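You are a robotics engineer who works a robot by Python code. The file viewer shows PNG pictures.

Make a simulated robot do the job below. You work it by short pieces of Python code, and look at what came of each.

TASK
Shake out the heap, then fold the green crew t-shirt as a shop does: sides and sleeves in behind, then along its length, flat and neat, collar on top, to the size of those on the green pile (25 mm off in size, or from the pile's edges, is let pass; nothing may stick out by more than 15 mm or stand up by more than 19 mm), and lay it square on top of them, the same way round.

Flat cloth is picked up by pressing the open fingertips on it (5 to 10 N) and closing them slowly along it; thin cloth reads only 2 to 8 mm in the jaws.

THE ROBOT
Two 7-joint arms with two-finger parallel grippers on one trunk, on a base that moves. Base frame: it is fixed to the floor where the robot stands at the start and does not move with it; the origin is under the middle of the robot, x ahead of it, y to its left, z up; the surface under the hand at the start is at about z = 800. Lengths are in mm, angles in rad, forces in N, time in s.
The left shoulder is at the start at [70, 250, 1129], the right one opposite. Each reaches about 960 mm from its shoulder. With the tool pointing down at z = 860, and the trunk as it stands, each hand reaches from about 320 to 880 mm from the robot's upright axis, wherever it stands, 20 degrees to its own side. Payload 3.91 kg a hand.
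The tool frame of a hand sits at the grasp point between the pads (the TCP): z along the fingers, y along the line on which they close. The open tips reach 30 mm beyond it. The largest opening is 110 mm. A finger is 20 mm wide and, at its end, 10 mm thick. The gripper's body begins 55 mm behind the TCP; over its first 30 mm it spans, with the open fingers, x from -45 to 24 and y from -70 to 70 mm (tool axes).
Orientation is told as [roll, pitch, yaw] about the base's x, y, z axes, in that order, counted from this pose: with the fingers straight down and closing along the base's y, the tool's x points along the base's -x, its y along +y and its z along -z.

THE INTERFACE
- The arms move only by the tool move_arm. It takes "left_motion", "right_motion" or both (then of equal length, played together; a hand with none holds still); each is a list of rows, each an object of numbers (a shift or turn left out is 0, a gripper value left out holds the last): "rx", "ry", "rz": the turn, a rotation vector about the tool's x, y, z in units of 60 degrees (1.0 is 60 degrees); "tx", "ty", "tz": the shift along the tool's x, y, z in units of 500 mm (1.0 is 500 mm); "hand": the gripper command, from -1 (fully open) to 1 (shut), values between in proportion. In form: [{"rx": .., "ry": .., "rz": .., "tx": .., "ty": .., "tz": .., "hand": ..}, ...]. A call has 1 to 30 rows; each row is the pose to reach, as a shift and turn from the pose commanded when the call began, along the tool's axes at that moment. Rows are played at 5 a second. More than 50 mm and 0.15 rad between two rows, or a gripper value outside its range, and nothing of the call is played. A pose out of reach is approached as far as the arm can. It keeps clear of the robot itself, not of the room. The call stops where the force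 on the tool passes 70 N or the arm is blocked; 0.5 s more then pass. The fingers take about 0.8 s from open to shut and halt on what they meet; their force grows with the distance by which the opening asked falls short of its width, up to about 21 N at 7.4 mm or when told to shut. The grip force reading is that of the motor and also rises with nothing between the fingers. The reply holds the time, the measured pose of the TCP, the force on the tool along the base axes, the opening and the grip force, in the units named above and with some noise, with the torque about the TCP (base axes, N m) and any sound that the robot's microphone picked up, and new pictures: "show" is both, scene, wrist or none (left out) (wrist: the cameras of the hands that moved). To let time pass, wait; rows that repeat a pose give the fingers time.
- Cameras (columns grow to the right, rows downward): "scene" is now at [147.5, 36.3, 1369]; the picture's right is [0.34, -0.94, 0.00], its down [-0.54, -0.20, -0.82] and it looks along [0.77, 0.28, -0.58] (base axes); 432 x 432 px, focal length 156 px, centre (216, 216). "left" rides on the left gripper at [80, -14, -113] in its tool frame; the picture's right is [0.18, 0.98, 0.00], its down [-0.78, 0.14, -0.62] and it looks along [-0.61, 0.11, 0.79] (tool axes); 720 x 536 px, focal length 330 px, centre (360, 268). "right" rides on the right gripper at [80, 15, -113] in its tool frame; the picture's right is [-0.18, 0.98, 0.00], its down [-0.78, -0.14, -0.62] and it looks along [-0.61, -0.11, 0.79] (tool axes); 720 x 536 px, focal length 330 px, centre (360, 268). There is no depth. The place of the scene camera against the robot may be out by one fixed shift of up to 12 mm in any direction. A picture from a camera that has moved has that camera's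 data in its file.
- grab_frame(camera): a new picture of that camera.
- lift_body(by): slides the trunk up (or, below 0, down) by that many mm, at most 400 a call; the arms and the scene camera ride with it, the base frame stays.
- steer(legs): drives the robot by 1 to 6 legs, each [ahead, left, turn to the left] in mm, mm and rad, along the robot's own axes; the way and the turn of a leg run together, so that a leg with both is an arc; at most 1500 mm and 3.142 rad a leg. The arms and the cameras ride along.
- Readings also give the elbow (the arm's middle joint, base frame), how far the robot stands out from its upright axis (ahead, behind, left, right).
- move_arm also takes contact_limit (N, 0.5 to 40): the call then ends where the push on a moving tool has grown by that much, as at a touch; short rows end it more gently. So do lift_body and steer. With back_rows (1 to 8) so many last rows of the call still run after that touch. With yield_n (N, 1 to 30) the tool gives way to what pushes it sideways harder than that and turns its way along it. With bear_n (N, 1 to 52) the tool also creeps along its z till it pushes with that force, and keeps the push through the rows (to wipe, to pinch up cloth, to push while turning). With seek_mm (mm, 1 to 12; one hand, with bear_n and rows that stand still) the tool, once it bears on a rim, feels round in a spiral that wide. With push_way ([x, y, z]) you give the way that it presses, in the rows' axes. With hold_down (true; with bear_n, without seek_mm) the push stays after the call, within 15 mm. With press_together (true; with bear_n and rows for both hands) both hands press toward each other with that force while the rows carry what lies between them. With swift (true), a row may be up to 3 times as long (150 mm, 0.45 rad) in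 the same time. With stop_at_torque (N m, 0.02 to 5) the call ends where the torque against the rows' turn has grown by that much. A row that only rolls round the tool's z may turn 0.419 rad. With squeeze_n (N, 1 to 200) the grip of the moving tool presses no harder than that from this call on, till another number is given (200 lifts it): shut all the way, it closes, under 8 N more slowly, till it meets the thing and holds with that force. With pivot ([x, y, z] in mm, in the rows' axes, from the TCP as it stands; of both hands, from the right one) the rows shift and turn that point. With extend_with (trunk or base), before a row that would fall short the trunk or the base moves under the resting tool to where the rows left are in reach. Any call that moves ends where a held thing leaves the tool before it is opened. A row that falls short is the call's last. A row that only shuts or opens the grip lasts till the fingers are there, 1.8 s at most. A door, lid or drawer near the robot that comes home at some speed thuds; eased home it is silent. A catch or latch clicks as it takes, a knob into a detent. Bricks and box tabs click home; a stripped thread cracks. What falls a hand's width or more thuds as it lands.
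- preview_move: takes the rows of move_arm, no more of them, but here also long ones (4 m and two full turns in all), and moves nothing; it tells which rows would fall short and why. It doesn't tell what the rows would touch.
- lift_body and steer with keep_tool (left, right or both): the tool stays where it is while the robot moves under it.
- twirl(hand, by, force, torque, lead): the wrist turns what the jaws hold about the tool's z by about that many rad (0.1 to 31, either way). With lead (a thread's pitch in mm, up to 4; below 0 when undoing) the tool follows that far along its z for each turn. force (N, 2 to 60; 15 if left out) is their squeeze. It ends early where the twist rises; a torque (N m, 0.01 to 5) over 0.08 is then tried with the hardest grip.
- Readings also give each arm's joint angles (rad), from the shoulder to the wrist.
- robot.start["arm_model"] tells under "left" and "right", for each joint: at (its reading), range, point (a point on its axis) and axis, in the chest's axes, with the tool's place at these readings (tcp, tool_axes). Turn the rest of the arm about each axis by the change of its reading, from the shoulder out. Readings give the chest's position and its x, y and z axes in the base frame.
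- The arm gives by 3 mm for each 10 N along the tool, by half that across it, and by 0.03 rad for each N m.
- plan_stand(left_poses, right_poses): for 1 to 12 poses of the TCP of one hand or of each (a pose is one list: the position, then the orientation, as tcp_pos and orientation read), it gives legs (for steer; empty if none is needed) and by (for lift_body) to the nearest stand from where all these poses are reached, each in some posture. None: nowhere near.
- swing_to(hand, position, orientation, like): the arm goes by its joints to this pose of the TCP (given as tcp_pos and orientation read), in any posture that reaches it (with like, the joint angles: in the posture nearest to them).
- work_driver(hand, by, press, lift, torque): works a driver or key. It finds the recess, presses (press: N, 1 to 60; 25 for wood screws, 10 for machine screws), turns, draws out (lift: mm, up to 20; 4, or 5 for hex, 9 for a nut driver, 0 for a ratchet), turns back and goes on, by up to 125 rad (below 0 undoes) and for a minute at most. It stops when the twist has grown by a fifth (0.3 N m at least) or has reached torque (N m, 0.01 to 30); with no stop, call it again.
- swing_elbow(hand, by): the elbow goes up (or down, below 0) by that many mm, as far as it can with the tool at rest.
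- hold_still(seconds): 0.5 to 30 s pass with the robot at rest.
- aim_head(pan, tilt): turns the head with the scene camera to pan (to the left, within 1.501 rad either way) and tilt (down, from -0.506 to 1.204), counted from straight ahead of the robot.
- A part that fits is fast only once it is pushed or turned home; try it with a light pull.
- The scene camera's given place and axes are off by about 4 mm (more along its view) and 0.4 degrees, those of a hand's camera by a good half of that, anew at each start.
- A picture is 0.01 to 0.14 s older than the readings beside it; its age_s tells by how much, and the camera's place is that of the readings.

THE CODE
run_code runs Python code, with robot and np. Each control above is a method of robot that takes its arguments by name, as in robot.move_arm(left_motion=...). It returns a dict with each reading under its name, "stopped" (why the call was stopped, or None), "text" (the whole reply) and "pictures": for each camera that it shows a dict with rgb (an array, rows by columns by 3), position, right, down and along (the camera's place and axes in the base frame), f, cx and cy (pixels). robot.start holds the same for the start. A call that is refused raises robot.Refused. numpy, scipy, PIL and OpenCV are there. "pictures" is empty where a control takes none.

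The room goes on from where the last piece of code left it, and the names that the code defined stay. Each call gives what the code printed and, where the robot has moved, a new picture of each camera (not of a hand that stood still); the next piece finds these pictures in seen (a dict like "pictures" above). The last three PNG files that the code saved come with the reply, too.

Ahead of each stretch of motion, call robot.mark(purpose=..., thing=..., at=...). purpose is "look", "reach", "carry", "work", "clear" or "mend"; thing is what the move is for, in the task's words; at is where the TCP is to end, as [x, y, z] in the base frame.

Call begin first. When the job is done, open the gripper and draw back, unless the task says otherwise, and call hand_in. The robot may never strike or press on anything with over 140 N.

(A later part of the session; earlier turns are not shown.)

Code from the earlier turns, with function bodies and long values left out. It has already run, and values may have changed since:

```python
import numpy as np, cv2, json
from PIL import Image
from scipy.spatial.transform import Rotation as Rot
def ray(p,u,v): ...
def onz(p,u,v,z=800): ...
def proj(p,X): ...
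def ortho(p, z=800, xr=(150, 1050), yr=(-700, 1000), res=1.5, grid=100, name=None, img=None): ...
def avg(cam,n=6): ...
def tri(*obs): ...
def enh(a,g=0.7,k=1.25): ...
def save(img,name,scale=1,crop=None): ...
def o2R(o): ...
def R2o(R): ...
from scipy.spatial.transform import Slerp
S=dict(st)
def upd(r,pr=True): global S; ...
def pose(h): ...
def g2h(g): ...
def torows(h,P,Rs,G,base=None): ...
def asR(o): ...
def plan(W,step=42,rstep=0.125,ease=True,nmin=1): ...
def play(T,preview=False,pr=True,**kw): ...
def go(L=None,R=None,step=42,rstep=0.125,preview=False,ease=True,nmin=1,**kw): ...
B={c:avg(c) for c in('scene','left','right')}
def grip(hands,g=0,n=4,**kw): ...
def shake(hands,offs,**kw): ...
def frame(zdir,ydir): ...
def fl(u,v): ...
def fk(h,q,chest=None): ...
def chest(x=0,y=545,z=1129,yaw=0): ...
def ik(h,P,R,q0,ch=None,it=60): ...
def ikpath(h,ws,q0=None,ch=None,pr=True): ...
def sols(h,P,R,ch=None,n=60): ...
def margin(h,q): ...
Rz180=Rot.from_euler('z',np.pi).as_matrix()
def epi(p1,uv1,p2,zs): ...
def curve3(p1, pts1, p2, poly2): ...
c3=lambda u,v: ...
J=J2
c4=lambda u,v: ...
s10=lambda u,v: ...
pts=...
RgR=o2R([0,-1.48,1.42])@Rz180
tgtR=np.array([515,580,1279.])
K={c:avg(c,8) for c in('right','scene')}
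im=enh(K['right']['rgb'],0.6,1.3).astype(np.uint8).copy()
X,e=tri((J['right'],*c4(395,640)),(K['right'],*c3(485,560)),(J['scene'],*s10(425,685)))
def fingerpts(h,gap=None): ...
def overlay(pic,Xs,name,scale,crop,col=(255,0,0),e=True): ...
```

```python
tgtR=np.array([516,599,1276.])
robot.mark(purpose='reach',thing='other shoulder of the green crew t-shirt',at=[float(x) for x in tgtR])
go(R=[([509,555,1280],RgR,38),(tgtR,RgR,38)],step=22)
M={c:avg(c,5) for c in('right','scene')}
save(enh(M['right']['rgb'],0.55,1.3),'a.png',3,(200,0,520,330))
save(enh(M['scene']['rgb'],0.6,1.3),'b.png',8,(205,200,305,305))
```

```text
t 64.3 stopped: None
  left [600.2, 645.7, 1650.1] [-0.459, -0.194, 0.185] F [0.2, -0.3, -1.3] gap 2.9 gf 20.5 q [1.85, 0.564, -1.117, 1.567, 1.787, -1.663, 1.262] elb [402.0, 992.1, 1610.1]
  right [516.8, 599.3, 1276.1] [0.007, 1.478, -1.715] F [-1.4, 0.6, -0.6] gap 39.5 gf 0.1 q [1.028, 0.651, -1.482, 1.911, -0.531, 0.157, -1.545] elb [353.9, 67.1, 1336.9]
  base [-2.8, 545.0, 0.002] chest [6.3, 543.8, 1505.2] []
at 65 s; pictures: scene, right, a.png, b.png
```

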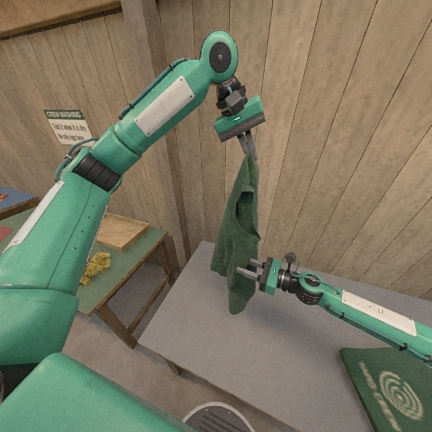

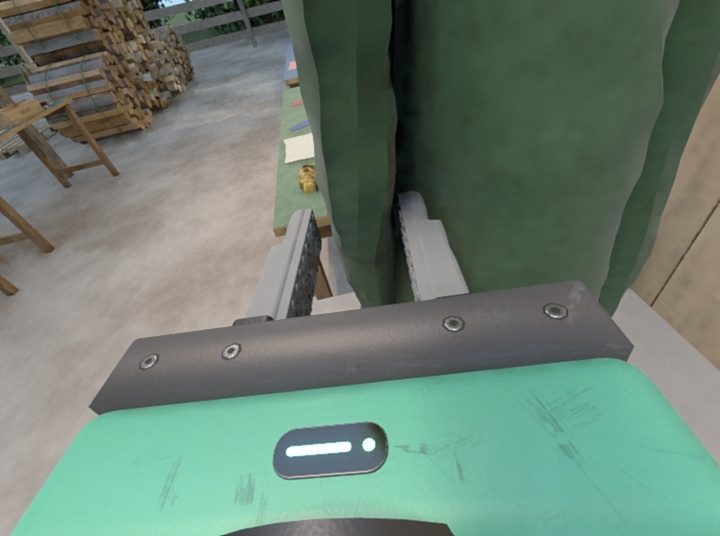

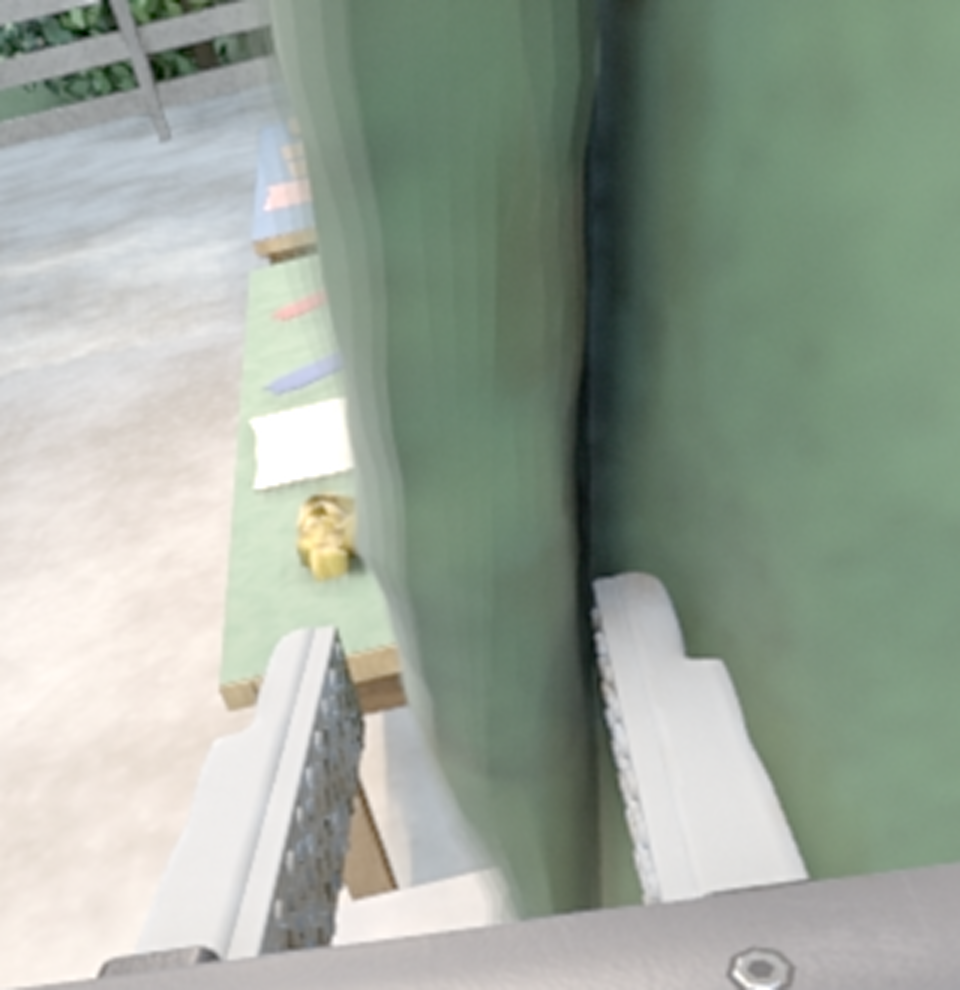

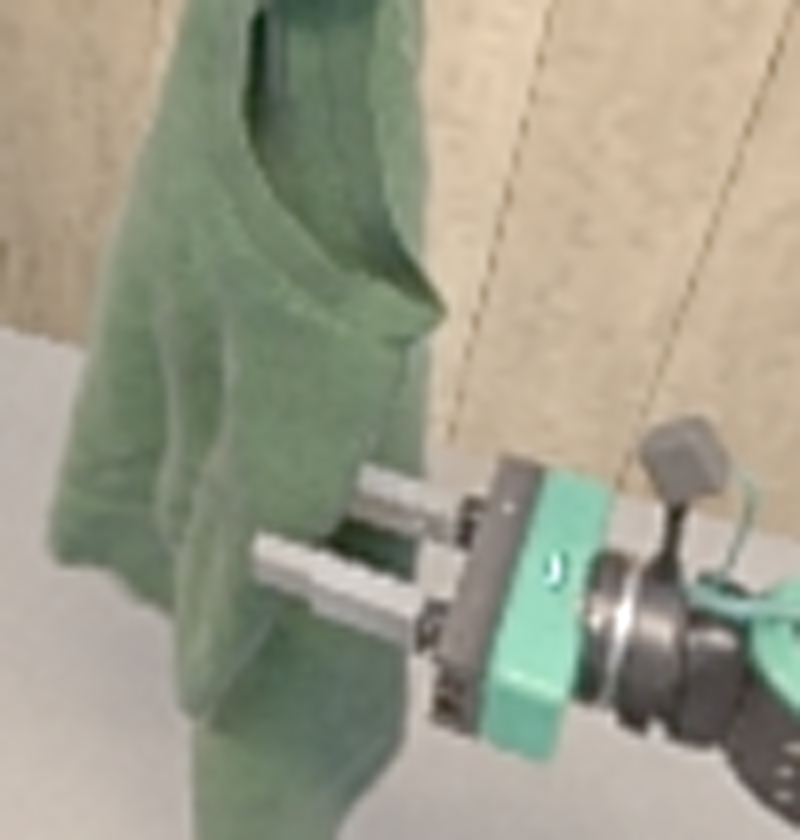

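```python
grip(['right'],0,1)
def segd(a,b,c,d):
    t=np.linspace(0,1,12)[:,None]; P=a+(b-a)*t; Q=c+(d-c)*t
    return np.linalg.norm(P[:,None]-Q[None],axis=2).min()
def armsegs(h,q,ch):
    p,R,pts,_=fk(h,q,ch); return [(pts[1],pts[3]),(pts[3],pts[5]),(pts[5],p)]
def armdist(ql,qr,ch): return min(segd(*a,*b) for a in armsegs('left',ql,ch) for b in armsegs('right',qr,ch))
def layR(h,ty,tx=0.):
    # fingers trail toward -y by ty; lean toward +x by tx; camera toward the other hand
    z=np.array([np.tan(tx),-np.tan(ty),-1.]); z/=np.linalg.norm(z)
    x=np.array([-1.,0,0]) if h=='left' else np.array([1.,0,0]); x-=z*(x@z); x/=np.linalg.norm(x)
    return np.stack([x,np.cross(z,x),z],1)
def trylay(bx,by,yaw,cz,xc=600,pr=False,path=((270,1480,0.7,0.3,0.2,0.3),(480,1270,0.5,0.2,0.2,0.2),(700,1050,0.4,0.1,0.2,0.1),(900,850,0.5,0,0.4,0))):
    ch=chest(bx,by,cz,yaw); ql=np.array([1.85,0.56,-1.12,1.57,1.79,-1.66,1.26]); qr=np.array([1.9,0.7,-1.7,1.7,-1.1,1.6,0.8]); out=[]
    for y,z,tl,txl,tr,txr in path:
        ql,e1,r1,el=ik('left',[xc+188,y,z],layR('left',tl,txl),ql,ch,100); qr,e2,r2,er=ik('right',[xc-188,y,z],layR('right',tr,txr),qr,ch,100)
        out.append((round(e1),round(r1,2),round(e2),round(r2,2),round(armdist(ql,qr,ch))))
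        if pr: print(y,z,ql.round(2),el.round(),qr.round(2),er.round(),out[-1])
    return out
for b in[(50,560,-0.45,1300),(50,600,-0.6,1300),(50,650,-0.7,1350),(50,700,-0.8,1400),(50,560,-0.45,1400),(50,650,-0.7,1450)]:
    print(b,trylay(*b))
```

```text
t 67.7 stopped: None
  left [600.3, 645.8, 1650.1] [-0.459, -0.194, 0.185] F [0.2, 0.0, -1.1] gap 2.9 gf 20.6 q [1.85, 0.564, -1.119, 1.567, 1.787, -1.663, 1.262] elb [402.0, 992.1, 1610.1]
  right [516.2, 599.5, 1276.2] [-0.009, 1.479, -1.73] F [-1.4, 0.8, -0.6] gap 2.6 gf 20.8 q [1.028, 0.653, -1.484, 1.913, -0.531, 0.155, -1.543] elb [353.9, 67.1, 1336.9]
  base [-2.8, 545.0, 0.002] chest [6.3, 543.8, 1505.2] []
(50, 560, -0.45, 1300) [(0, np.float64(0.0), 0, np.float64(0.0), 358), (0, np.float64(0.0), 0, np.float64(0.0), 303), (0, np.float64(0.0), 91, np.float64(0.15), 228), (0, np.float64(0.0), 415, np.float64(0.52), 454)]
(50, 600, -0.6, 1300) [(0, np.float64(0.0), 0, np.float64(0.0), 366), (0, np.float64(0.0), 0, np.float64(0.0), 306), (0, np.float64(0.0), 102, np.float64(0.17), 232), (0, np.float64(0.0), 392, np.float64(0.48), 455)]
(50, 650, -0.7, 1350) [(0, np.float64(0.0), 0, np.float64(0.0), 366), (0, np.float64(0.0), 0, np.float64(0.0), 316), (0, np.float64(0.0), 63, np.float64(0.1), 228), (0, np.float64(0.0), 358, np.float64(0.47), 455)]
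(50, 700, -0.8, 1400) [(0, np.float64(0.0), 0, np.float64(0.0), 366), (0, np.float64(0.0), 0, np.float64(0.0), 327), (0, np.float64(0.0), 19, np.float64(0.03), 231), (0, np.float64(0.0), 329, np.float64(0.42), 455)]
(50, 560, -0.45, 1400) [(0, np.float64(0.0), 0, np.float64(0.0), 366), (0, np.float64(0.0), 0, np.float64(0.0), 283), (0, np.float64(0.0), 68, np.float64(0.1), 250), (0, np.float64(0.0), 456, np.float64(0.58), 454)]
(50, 650, -0.7, 1450) [(0, np.float64(0.0), 0, np.float64(0.0), 366), (0, np.float64(0.0), 0, np.float64(0.0), 301), (0, np.float64(0.0), 25, np.float64(0.04), 262), (0, np.float64(0.0), 406, np.float64(0.5), 455)]
at 68 s; pictures: scene, right
```

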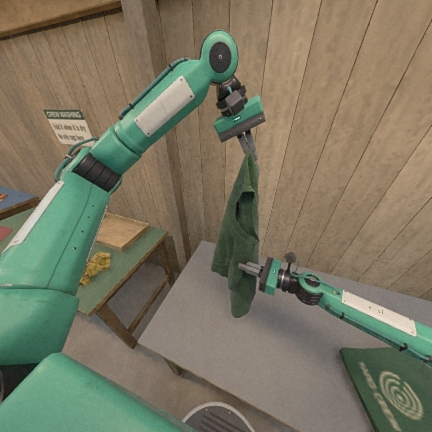

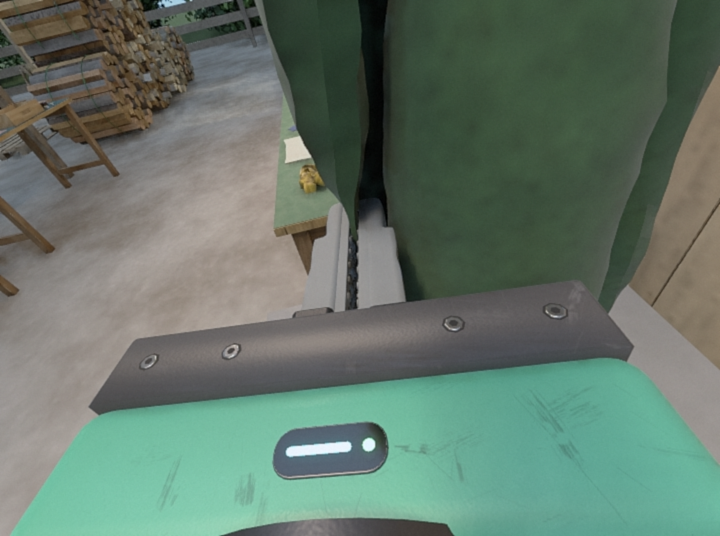

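```python
def okpose(h,P,R,ch,q0):
    q,e,r,el=ik(h,P,R,q0,ch,60); return (e<2 and r<0.02),q,el
QL0=np.array([1.6,0.5,-1.4,1.3,1.7,-1.5,1.3]); QR0=np.array([1.7,0.4,-1.6,1.6,-1.4,1.5,0.9])
for yaw in(0,-0.4,-0.8):
  for z,cz,tl,txl,tr in((1480,1450,0.7,0.3,0.0),(1150,1300,0.5,0.2,0.0),(850,1150,0.45,0.0,0.35)):
    ch=chest(50,600,cz,yaw); s=''
    for dy in range(-600,401,50):
        a,ql,_=okpose('left',[788,600+dy,z],layR('left',tl,txl),ch,QL0); b,qr,_=okpose('right',[412,600+dy,z],layR('right',tr,0),ch,QR0)
        s+=('#' if armdist(ql,qr,ch)>170 else 'c') if a and b else 'l' if a else 'r' if b else '.'
    print(yaw,z,cz,s)
print('dy from -600 to 400 step 50')
```

```text
0 1480 1450 rr..rrr###########lll
0 1150 1300 rrrrrrr###########lll
0 850 1150 rrrrrrrrr######ccllll
-0.4 1480 1450 rrr#############lllll
-0.4 1150 1300 rrrr###########llllll
-0.4 850 1150 rrrrr#########lllllll
-0.8 1480 1450 r############llllllll
-0.8 1150 1300 r###########lllllllll
-0.8 850 1150 rr#########llllllllll
dy from -600 to 400 step 50
at 68 s; pictures: none, as the robot has not moved
```

```python
RZ=lambda a:Rot.from_euler('z',a).as_matrix()
a=0.55
e=np.array([np.cos(a),np.sin(a),0]); cen=np.array([610,540,1560.])
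PLh=cen+e*178; PRh=cen-e*178
RLh3=RZ(a)@layR('left',0.55,0.15); RRh3=RZ(a)@layR('right',0.0,0.2)
pl,Rl=pose('left'); pr_,Rr=pose('right')
cm=((pl+pr_)/2+cen)/2+np.array([0,0,10]); em=(pl-pr_)/np.linalg.norm(pl-pr_)+e; em/=np.linalg.norm(em)
mid=lambda A_,B_,s=0.5:Slerp([0,1],Rot.from_matrix([A_,B_]))(s).as_matrix()
Lw=[(cm+em*172,mid(Rl,RLh3),0),(PLh,RLh3,0)]; Rw=[(cm-em*172,mid(Rr,RRh3),0),(PRh,RRh3,0)]
print([x[0].round() for x in Lw+Rw], Rot.from_matrix(Rr.T@RRh3).magnitude())
T=plan({'left':Lw,'right':Rw},38,0.11); print(np.linalg.norm(T['left'][0]-T['right'][0],axis=1).round())
r=play(T,preview=True)
ikpath('right',[(x[0],x[1]) for x in Rw]); ikpath('left',[(x[0],x[1]) for x in Lw]);
```

```text
[array([ 701.,  651., 1627.]), array([ 762.,  633., 1560.]), array([ 468.,  511., 1416.]), array([ 458.,  447., 1560.])] 1.5117365997923784
[381. 371. 363. 356. 351. 348. 345. 343. 341. 341. 342. 344. 348. 354. 356.]
15 rows; every row is in reach
right [ 468.  511. 1416.] [-0.22  0.83 -2.32] q [ 2.5   0.46 -2.5   2.32  0.31 -0.11 -1.1 ] err 0.0 0.0 elb [ 304.  124. 1786.]
right [ 458.  447. 1560.] [ 0.    0.2  -2.59] q [ 2.9   0.3  -2.48  2.01 -0.48  0.97  0.28] err 0.0 0.0 elb [ 179.  183. 1876.]
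left [ 701.  651. 1627.] [-0.51 -0.16  0.4 ] q [ 1.81  0.48 -1.17  1.29  1.66 -1.58  1.25] err 0.0 0.0 elb [ 424.  959. 1599.]
left [ 762.  633. 1560.] [-0.55 -0.11  0.62] q [ 1.72  0.41 -1.23  1.19  1.54 -1.43  1.39] err 0.1 0.0 elb [ 441.  934. 1569.]
at 70 s; pictures: scene
```

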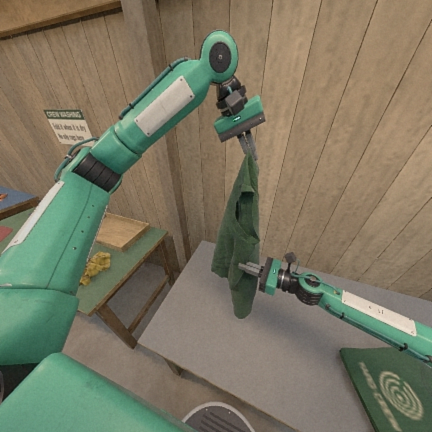

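```python
robot.mark(purpose='work',thing='spread the green crew t-shirt by its shoulders',at=[float(x) for x in PRh])
play(T)
N={c:avg(c,6) for c in('scene',)}
save(enh(N['scene']['rgb']),'b.png',5,(170,110,370,345))
```

```text
t 74.9 stopped: None
  left [760.9, 631.4, 1559.7] [-0.553, -0.113, 0.614] F [-0.3, 0.2, -0.5] gap 2.9 gf 20.8 q [1.731, 0.415, -1.241, 1.218, 1.546, -1.426, 1.405] elb [437.9, 937.9, 1572.0]
  right [457.8, 445.4, 1558.5] [-0.005, 0.204, -2.595] F [-0.1, 0.5, -0.2] gap 2.6 gf 21.0 q [1.848, 0.604, -1.185, 2.026, -1.278, 1.817, 0.956] elb [395.0, 82.0, 1607.1]
  base [-2.8, 545.0, 0.002] chest [6.7, 543.5, 1505.7] []
at 75 s; pictures: scene, right, left, b.png
```

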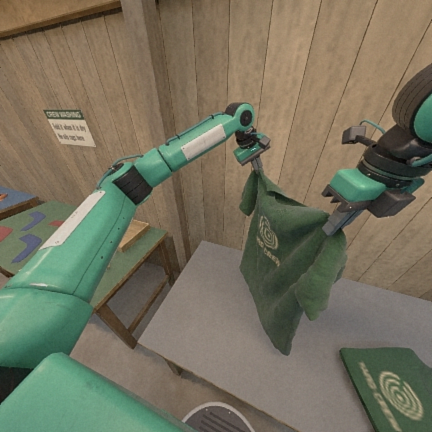

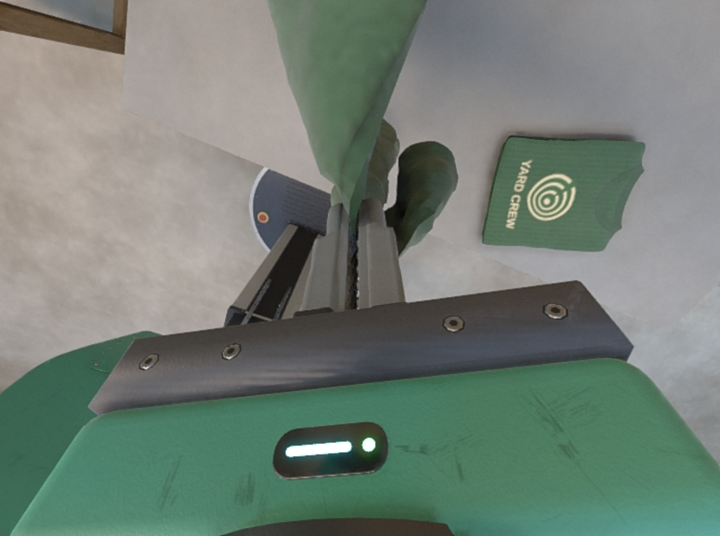

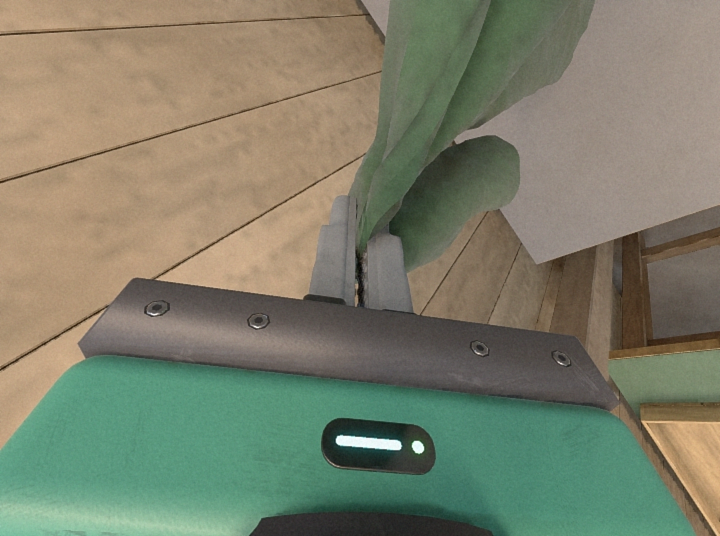

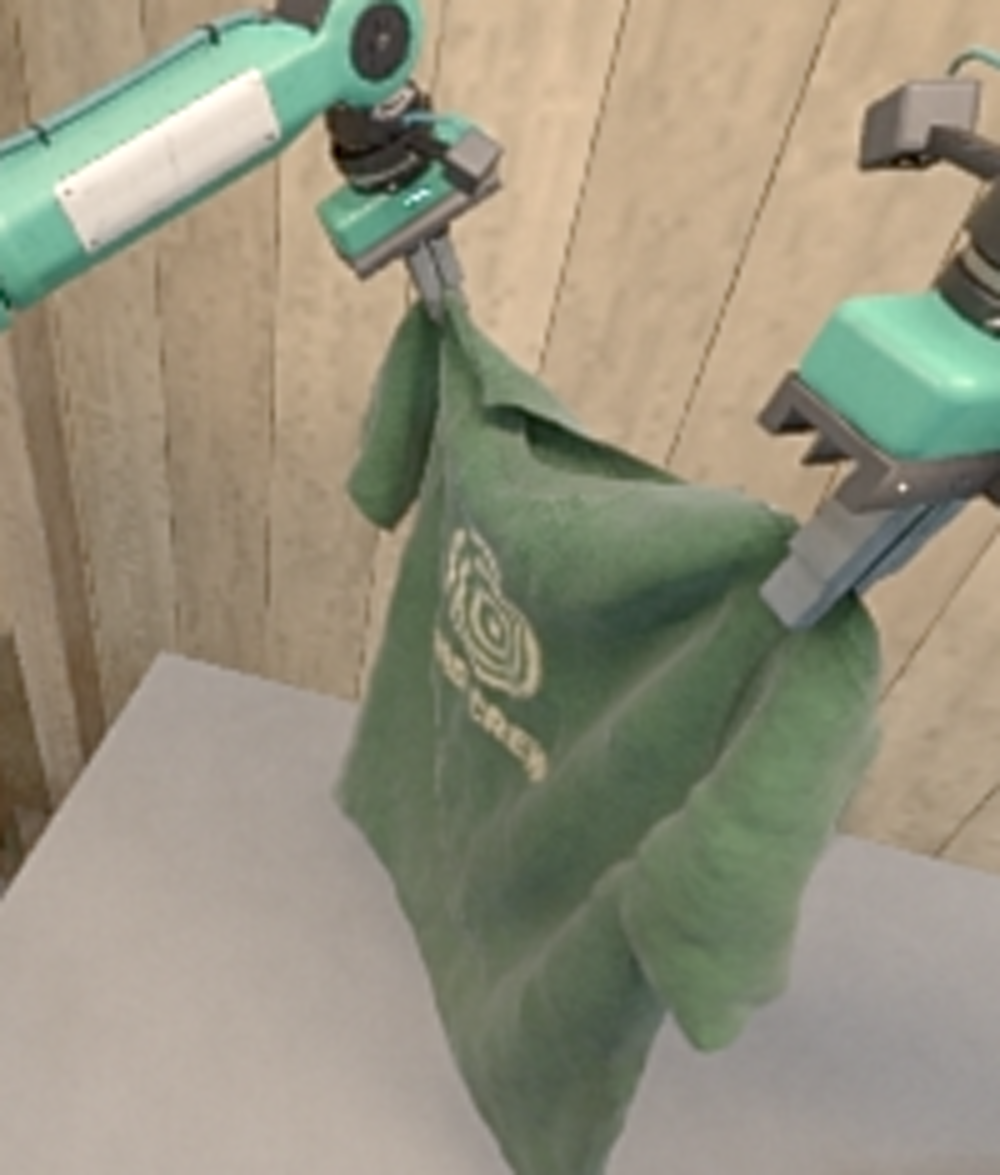

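```python
N.update({c:avg(c,8) for c in('right','left')})
def onplane(p,u,v,P0_,n):
    o,d=ray(p,u,v); return o+d*((np.array(P0_)-o)@n)/(d@n)
nrm=np.array([-np.sin(a),np.cos(a),0])
for nm,uv in dict(farhem=(170+335/5,110+795/5),nearhem=(287,354),logo=(170+493/5,110+622/5),farsl=(170+385/5,110+528/5),nearsl=(170+705/5,110+1050/5)).items():
    X=onplane(N['scene'],*uv,cen,nrm); print(nm,X.round(),round((X-cen)@e))
ortho(N['right'],z=835,xr=(230,780),yr=(-350,250),res=0.6,grid=50,name='a.png',img=enh(N['right']['rgb']))
save(enh(N['right']['rgb']),'b.png',4,(230,110,480,330))
```

```text
farhem [817. 667. 836.] 243
nearhem [ 386.  403. 1046.] -262
logo [ 613.  542. 1364.] 3
farsl [ 783.  646. 1309.] 203
nearsl [ 394.  407. 1298.] -254
at 77 s; pictures: a.png, b.png
```

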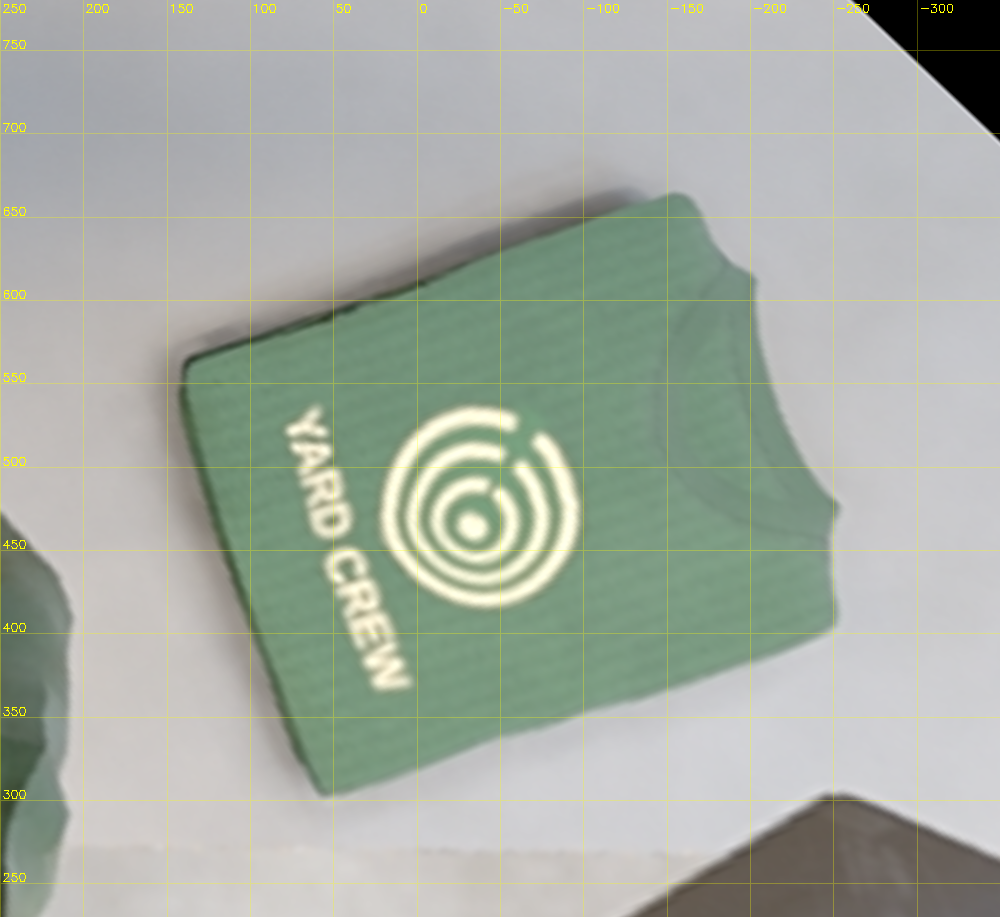

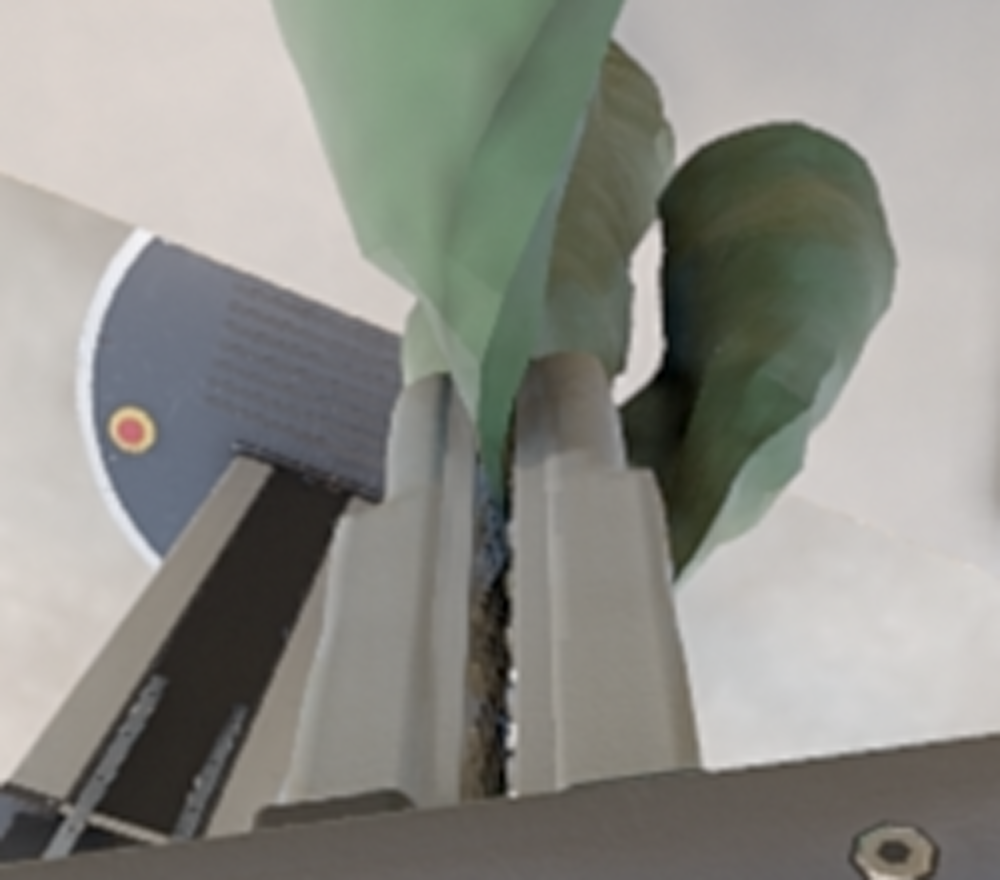

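```python
save(enh(B['scene']['rgb']),'a.png',8,(95,290,235,400))
for uv in [(500,1080),(515,1088),(528,1060)]: print(onz(B['scene'],uv[0]/3,uv[1]/3,0).round())
def chk(base,cz,path,ql,qr,xc=590,hw=189):
    ch=chest(base[0],base[1],cz,base[2])
    for y,z,tl,txl,tr,txr in path:
        ql,e1,r1,el=ik('left',[xc+hw,y,z],layR('left',tl,txl),ql,ch,100); qr,e2,r2,er=ik('right',[xc-hw,y,z],layR('right',tr,txr),qr,ch,100)
        print(y,z,ql.round(2),el.round(),qr.round(2),er.round(),'err',round(e1),round(e2),'d',round(armdist(ql,qr,ch)))
    return ql,qr
ql,qr=chk((20,570,-0.45),1400,[(350,1460,0.55,0.15,0,0.2),(190,1450,0.7,0.25,0.1,0.2),(380,1270,0.55,0.15,0.1,0.1),(560,1090,0.45,0.1,0.15,0.05)],np.array(S['left_joint angles']),np.array(S['right_joint angles']))
print(); ql,qr=chk((0,770,-0.2),1180,[(560,1090,0.45,0.1,0.15,0.05),(720,950,0.45,0.05,0.25,0.05),(860,850,0.5,0,0.35,0.05)],ql,qr)
```

```text
[308. 983.  -0.]
[308. 944.   0.]
[359. 943.   0.]
350 1460 [ 1.72  0.43 -1.21  1.07  1.62 -1.46  1.16] [ 586.  740. 1465.] [ 1.89  0.42 -1.22  1.96 -1.28  1.8   1.16] [ 225.   28. 1525.] err 0 0 d 369
190 1450 [ 1.72  0.07 -1.2   0.68  1.53 -1.22  1.12] [ 551.  602. 1469.] [ 1.86  0.73 -1.26  1.95 -1.39  1.88  0.79] [ 131.  -43. 1494.] err 0 0 d 362
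380 1270 [ 1.44  0.59 -1.27  1.32  1.51 -1.21  1.18] [ 588.  802. 1363.] [ 1.61  0.33 -1.44  2.09 -1.59  1.75  1.3 ] [ 272.   47. 1417.] err 0 0 d 366
560 1090 [ 1.15  0.92 -1.31  1.46  1.53 -1.05  0.93] [ 539.  936. 1302.] [ 1.34 -0.15 -1.74  1.79 -1.87  1.64  1.51] [ 353.  221. 1310.] err 0 0 d 264

560 1090 [ 1.58  0.   -1.27  0.67  1.57 -1.37  0.87] [ 506.  902. 1193.] [ 1.7   0.62 -1.42  2.18 -1.43  1.83  1.36] [ 304.  232. 1227.] err 0 0 d 305
720 950 [ 1.34  0.4  -1.28  1.06  1.57 -1.28  0.8 ] [ 506. 1061. 1101.] [ 1.51  0.13 -1.65  1.98 -1.69  1.77  1.64] [ 402.  397. 1155.] err 0 0 d 273
860 850 [ 1.16  0.61 -1.23  1.07  1.67 -1.22  0.52] [ 467. 1148. 1052.] [ 1.35 -0.27 -1.8   1.55 -1.79  1.75  1.66] [ 407.  561. 1095.] err 0 0 d 190
at 77 s; pictures: a.png
```

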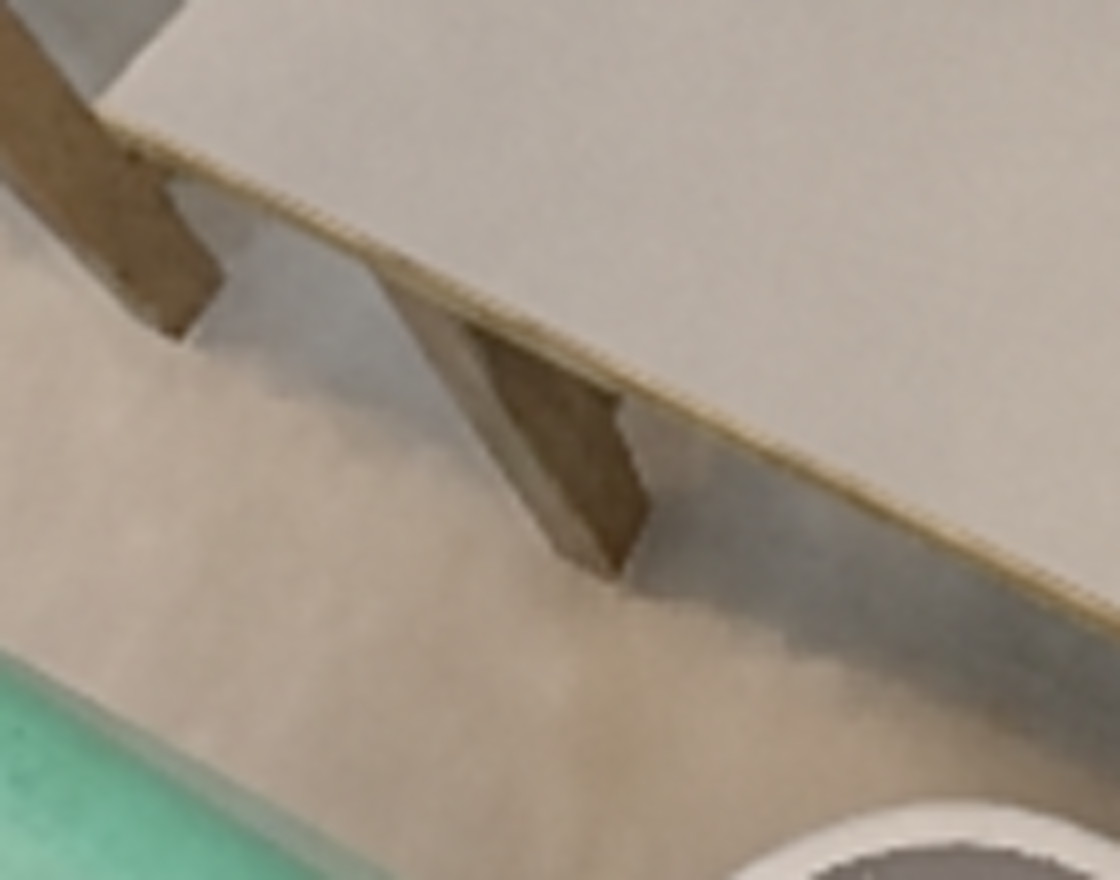

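```python
robot.mark(purpose='work',thing='shake out the green crew t-shirt',at=[float(x) for x in cen-e*190])
go(L=[(cen+e*190,RLh3,0)],R=[(cen-e*190,RRh3,0)],step=6)
fl_=np.array(S['left_ft_force']); print('tension',-(fl_@e))
if -(fl_@e)<6:
    u=tuple(nrm*-25+[0,0,55]); d=tuple(nrm*20+[0,0,-40])
    shake(['left','right'],[u,d,u,d,(0,0,0),(0,0,0)])
```

```text
t 78.7 stopped: None
  left [771.7, 639.5, 1560.6] [-0.55, -0.103, 0.613] F [0.2, -0.1, -0.5] gap 2.9 gf 20.9 q [1.733, 0.403, -1.236, 1.161, 1.557, -1.435, 1.361] elb [438.9, 933.9, 1573.0]
  right [448.3, 441.1, 1560.3] [0.003, 0.201, -2.593] F [-0.2, 0.1, -0.2] gap 2.6 gf 20.8 q [1.915, 0.63, -1.243, 2.049, -1.236, 1.777, 0.956] elb [383.1, 73.9, 1624.9]
  base [-2.8, 545.0, 0.002] chest [6.8, 543.4, 1505.2] []
tension -0.1182361815188352
t 81.2 stopped: None
  left [772.4, 640.0, 1559.9] [-0.55, -0.106, 0.62] F [0.0, 0.1, -0.3] gap 2.9 gf 20.9 q [1.742, 0.407, -1.255, 1.162, 1.566, -1.422, 1.367] elb [438.1, 934.8, 1575.8]
  right [447.4, 439.9, 1559.8] [0.003, 0.201, -2.593] F [-0.6, 0.2, -0.1] gap 2.6 gf 21.2 q [2.025, 0.654, -1.374, 2.053, -1.19, 1.684, 0.922] elb [365.2, 66.0, 1652.9]
  base [-2.8, 545.0, 0.002] chest [6.7, 543.0, 1505.1] []
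at 81 s; pictures: scene, right, left
```

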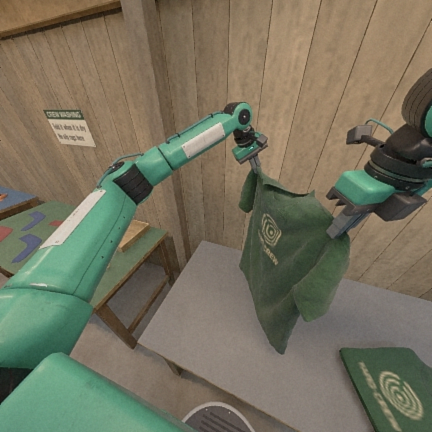

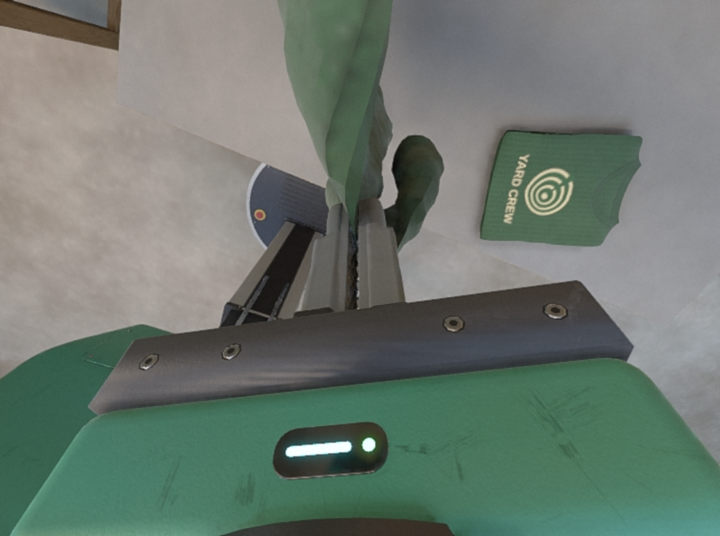

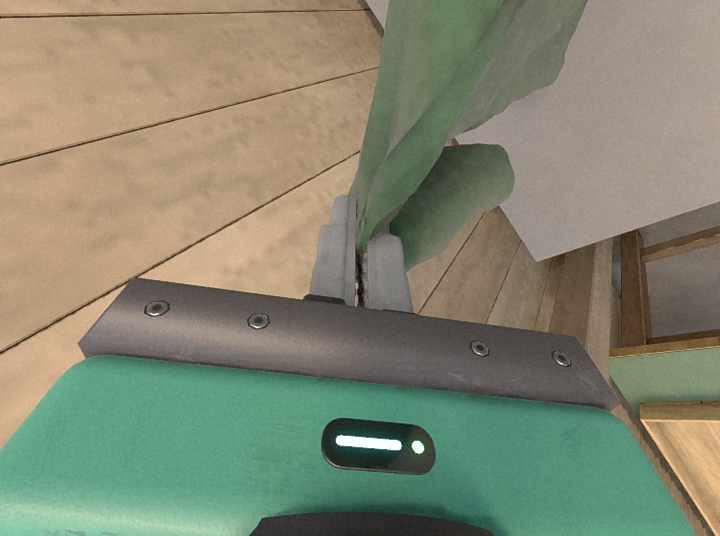

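```python
robot.mark(purpose='carry',thing='green crew t-shirt',at=[420,290,1475])
upd(robot.steer(legs=[[17,30,-0.45]]))
upd(robot.lift_body(by=-90))
O={c:avg(c,6) for c in('scene',)}
save(enh(O['scene']['rgb']),'b.png',4,(130,110,370,400))
```

```text
t 83.6 stopped: None
  left [760.4, 319.9, 1559.3] [-0.55, -0.105, 0.171] F [-0.2, 0.0, -0.6] gap 2.9 gf 20.6 q [1.742, 0.408, -1.255, 1.162, 1.566, -1.422, 1.368] elb [587.0, 731.1, 1575.2]
  right [381.0, 281.0, 1560.3] [0.004, 0.201, -3.042] F [0.2, 0.5, 0.2] gap 2.6 gf 21.5 q [2.026, 0.654, -1.374, 2.051, -1.189, 1.684, 0.922] elb [143.9, -19.9, 1654.0]
  base [22.2, 570.9, -0.449] chest [28.7, 565.3, 1505.2] []
t 85.3 stopped: None
  left [760.1, 321.2, 1471.5] [-0.551, -0.107, 0.171] F [0.0, -0.1, -0.3] gap 2.9 gf 20.9 q [1.742, 0.408, -1.251, 1.164, 1.564, -1.424, 1.368] elb [588.0, 732.0, 1486.0]
  right [381.0, 282.7, 1471.0] [0.004, 0.202, -3.042] F [-0.5, 0.5, 0.0] gap 2.6 gf 21.0 q [2.025, 0.653, -1.372, 2.051, -1.19, 1.686, 0.923] elb [145.1, -18.9, 1563.9]
  base [22.3, 570.9, -0.449] chest [28.5, 566.0, 1415.8] []
at 86 s; pictures: scene, right, left, b.png
```

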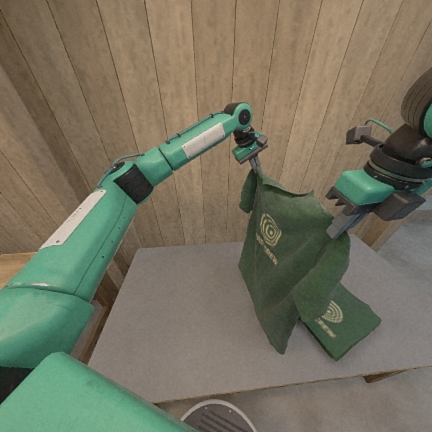

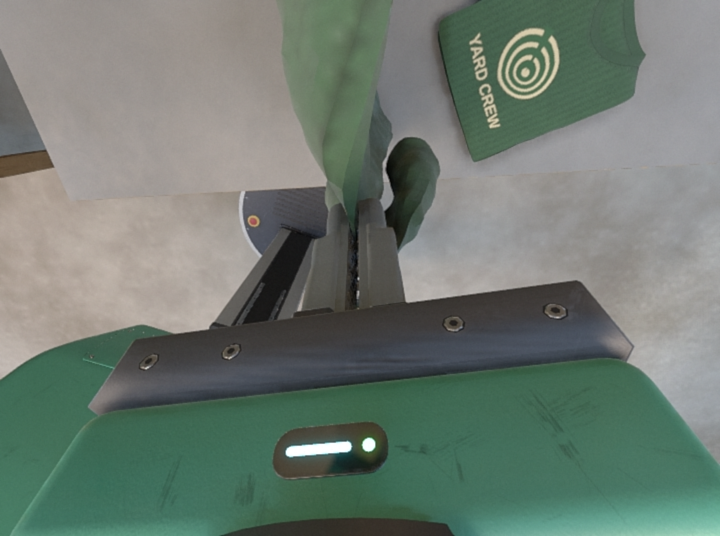

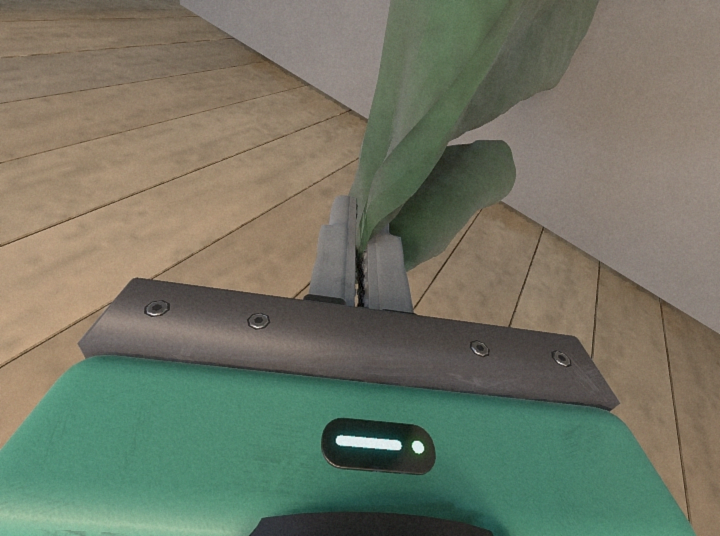

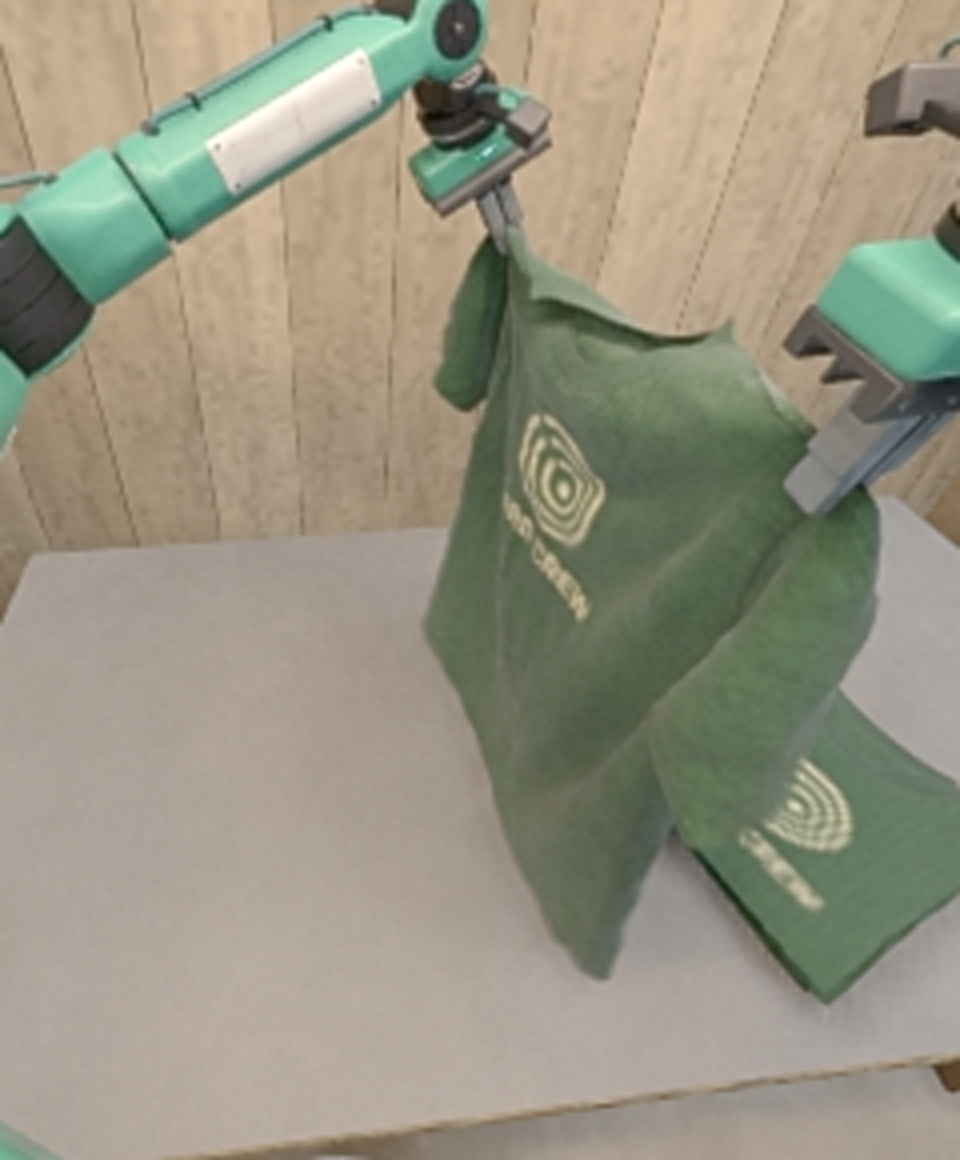

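```python
xc=595; hw=194
def layW(path):
    return dict(L=[([xc+hw,y,z],layR('left',tl,txl),0) for y,z,tl,txl,tr,txr in path],R=[([xc-hw,y,z],layR('right',tr,txr),0) for y,z,tl,txl,tr,txr in path])
W=layW([(205,1466,0.68,0.22,0.1,0.2),(215,1425,0.66,0.2,0.1,0.2),(390,1260,0.55,0.12,0.1,0.1),(575,1090,0.45,0.05,0.15,0.05)])
r=go(**W,preview=True,step=36)
if 'every row' in r['text']:
    robot.mark(purpose='work',thing='lay the green crew t-shirt flat, print down',at=[xc-hw,575,1090])
    go(**W,step=36)
    O={c:avg(c,6) for c in('scene',)}
    save(enh(O['scene']['rgb']),'b.png',4,(100,150,370,400))
```

```text
20 rows; every row is in reach
t 92.9 stopped: None
  left [788.7, 573.8, 1089.3] [-0.449, -0.035, 0.021] F [0.0, 0.0, -0.3] gap 2.9 gf 20.9 q [1.145, 0.922, -1.311, 1.422, 1.588, -1.072, 0.86] elb [540.1, 938.0, 1312.9]
  right [401.1, 574.6, 1089.7] [0.15, 0.053, -3.136] F [0.2, 0.0, 0.2] gap 2.6 gf 20.9 q [1.487, -0.229, -1.873, 1.775, -1.768, 1.463, 1.595] elb [371.0, 246.1, 1377.1]
  base [22.2, 571.0, -0.449] chest [29.4, 568.9, 1414.3] []
at 93 s; pictures: scene, right, left, b.png
```

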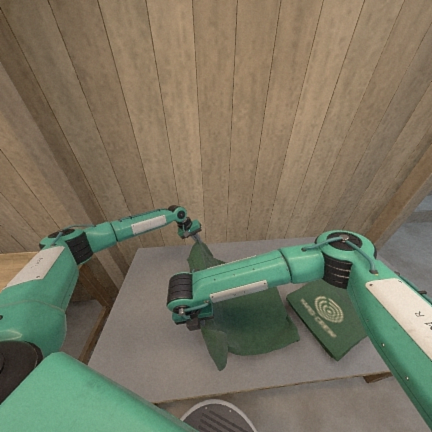

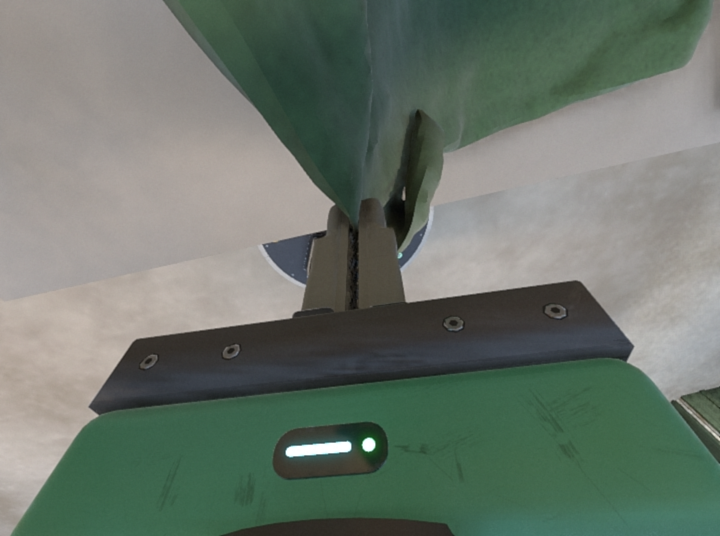

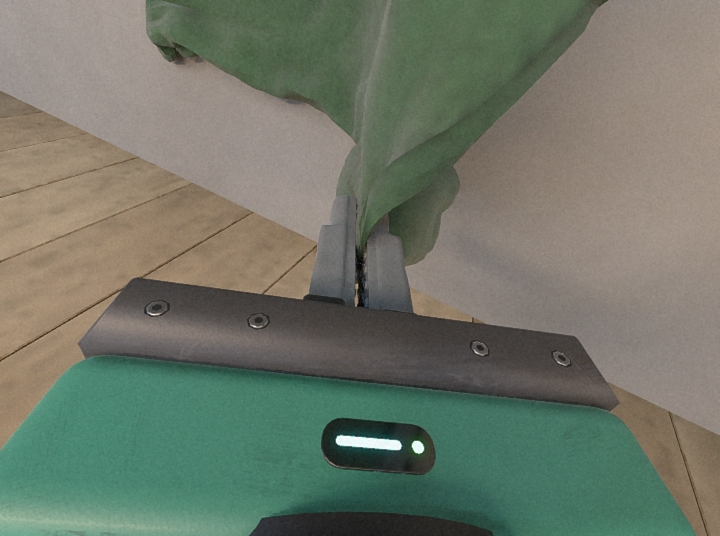

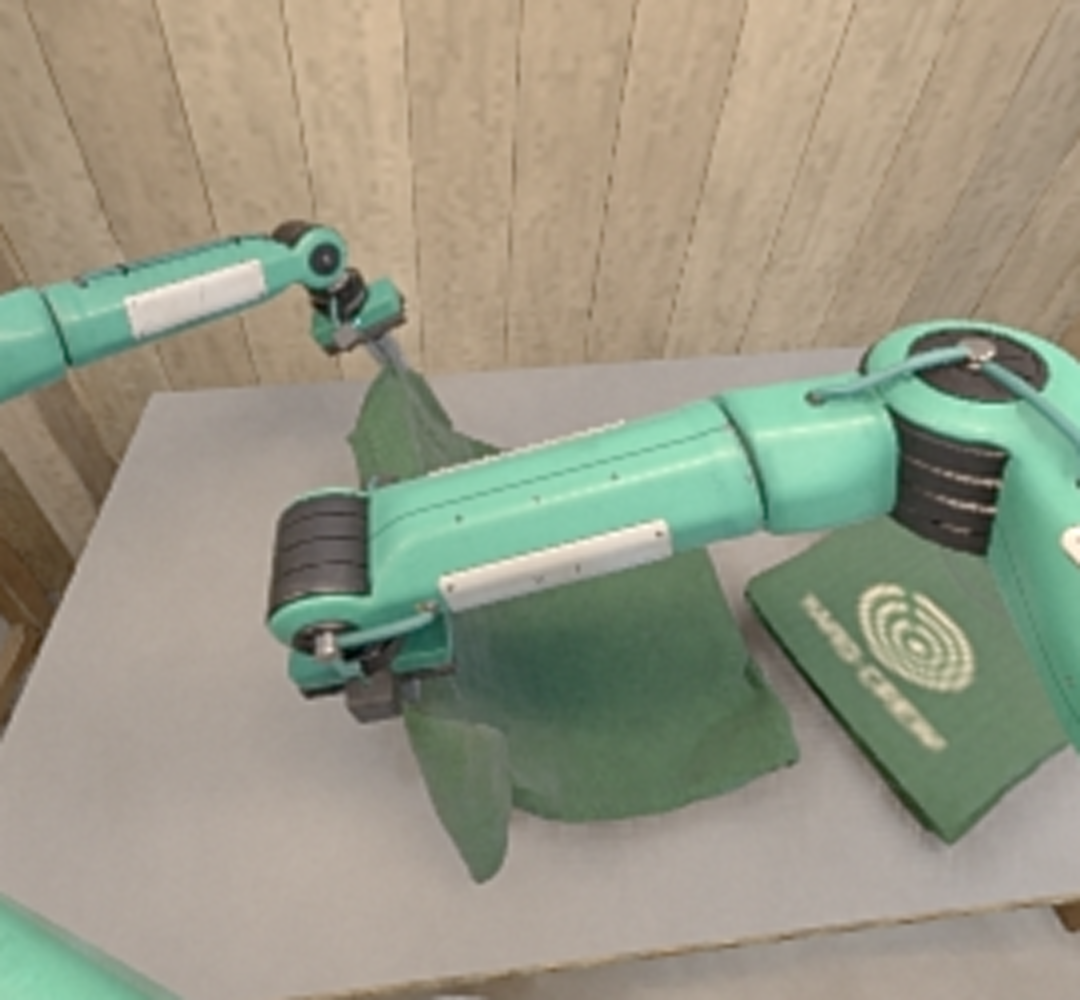

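```python
O.update({c:avg(c,6) for c in('left','right')})
o1=ortho(O['left'],z=803,xr=(250,1020),yr=(80,700),res=1.0,img=enh(O['left']['rgb']))
o2=ortho(O['right'],z=803,xr=(250,1020),yr=(80,700),res=1.0,img=enh(O['right']['rgb']))
o3=ortho(O['scene'],z=803,xr=(250,1020),yr=(80,700),res=1.0,img=enh(O['scene']['rgb']))
save(np.hstack([o1,o2,o3]),'a.png')
save(enh(O['left']['rgb']),'b.png',5,(130,0,340,130))
```

```text
at 95 s; pictures: a.png, b.png
```

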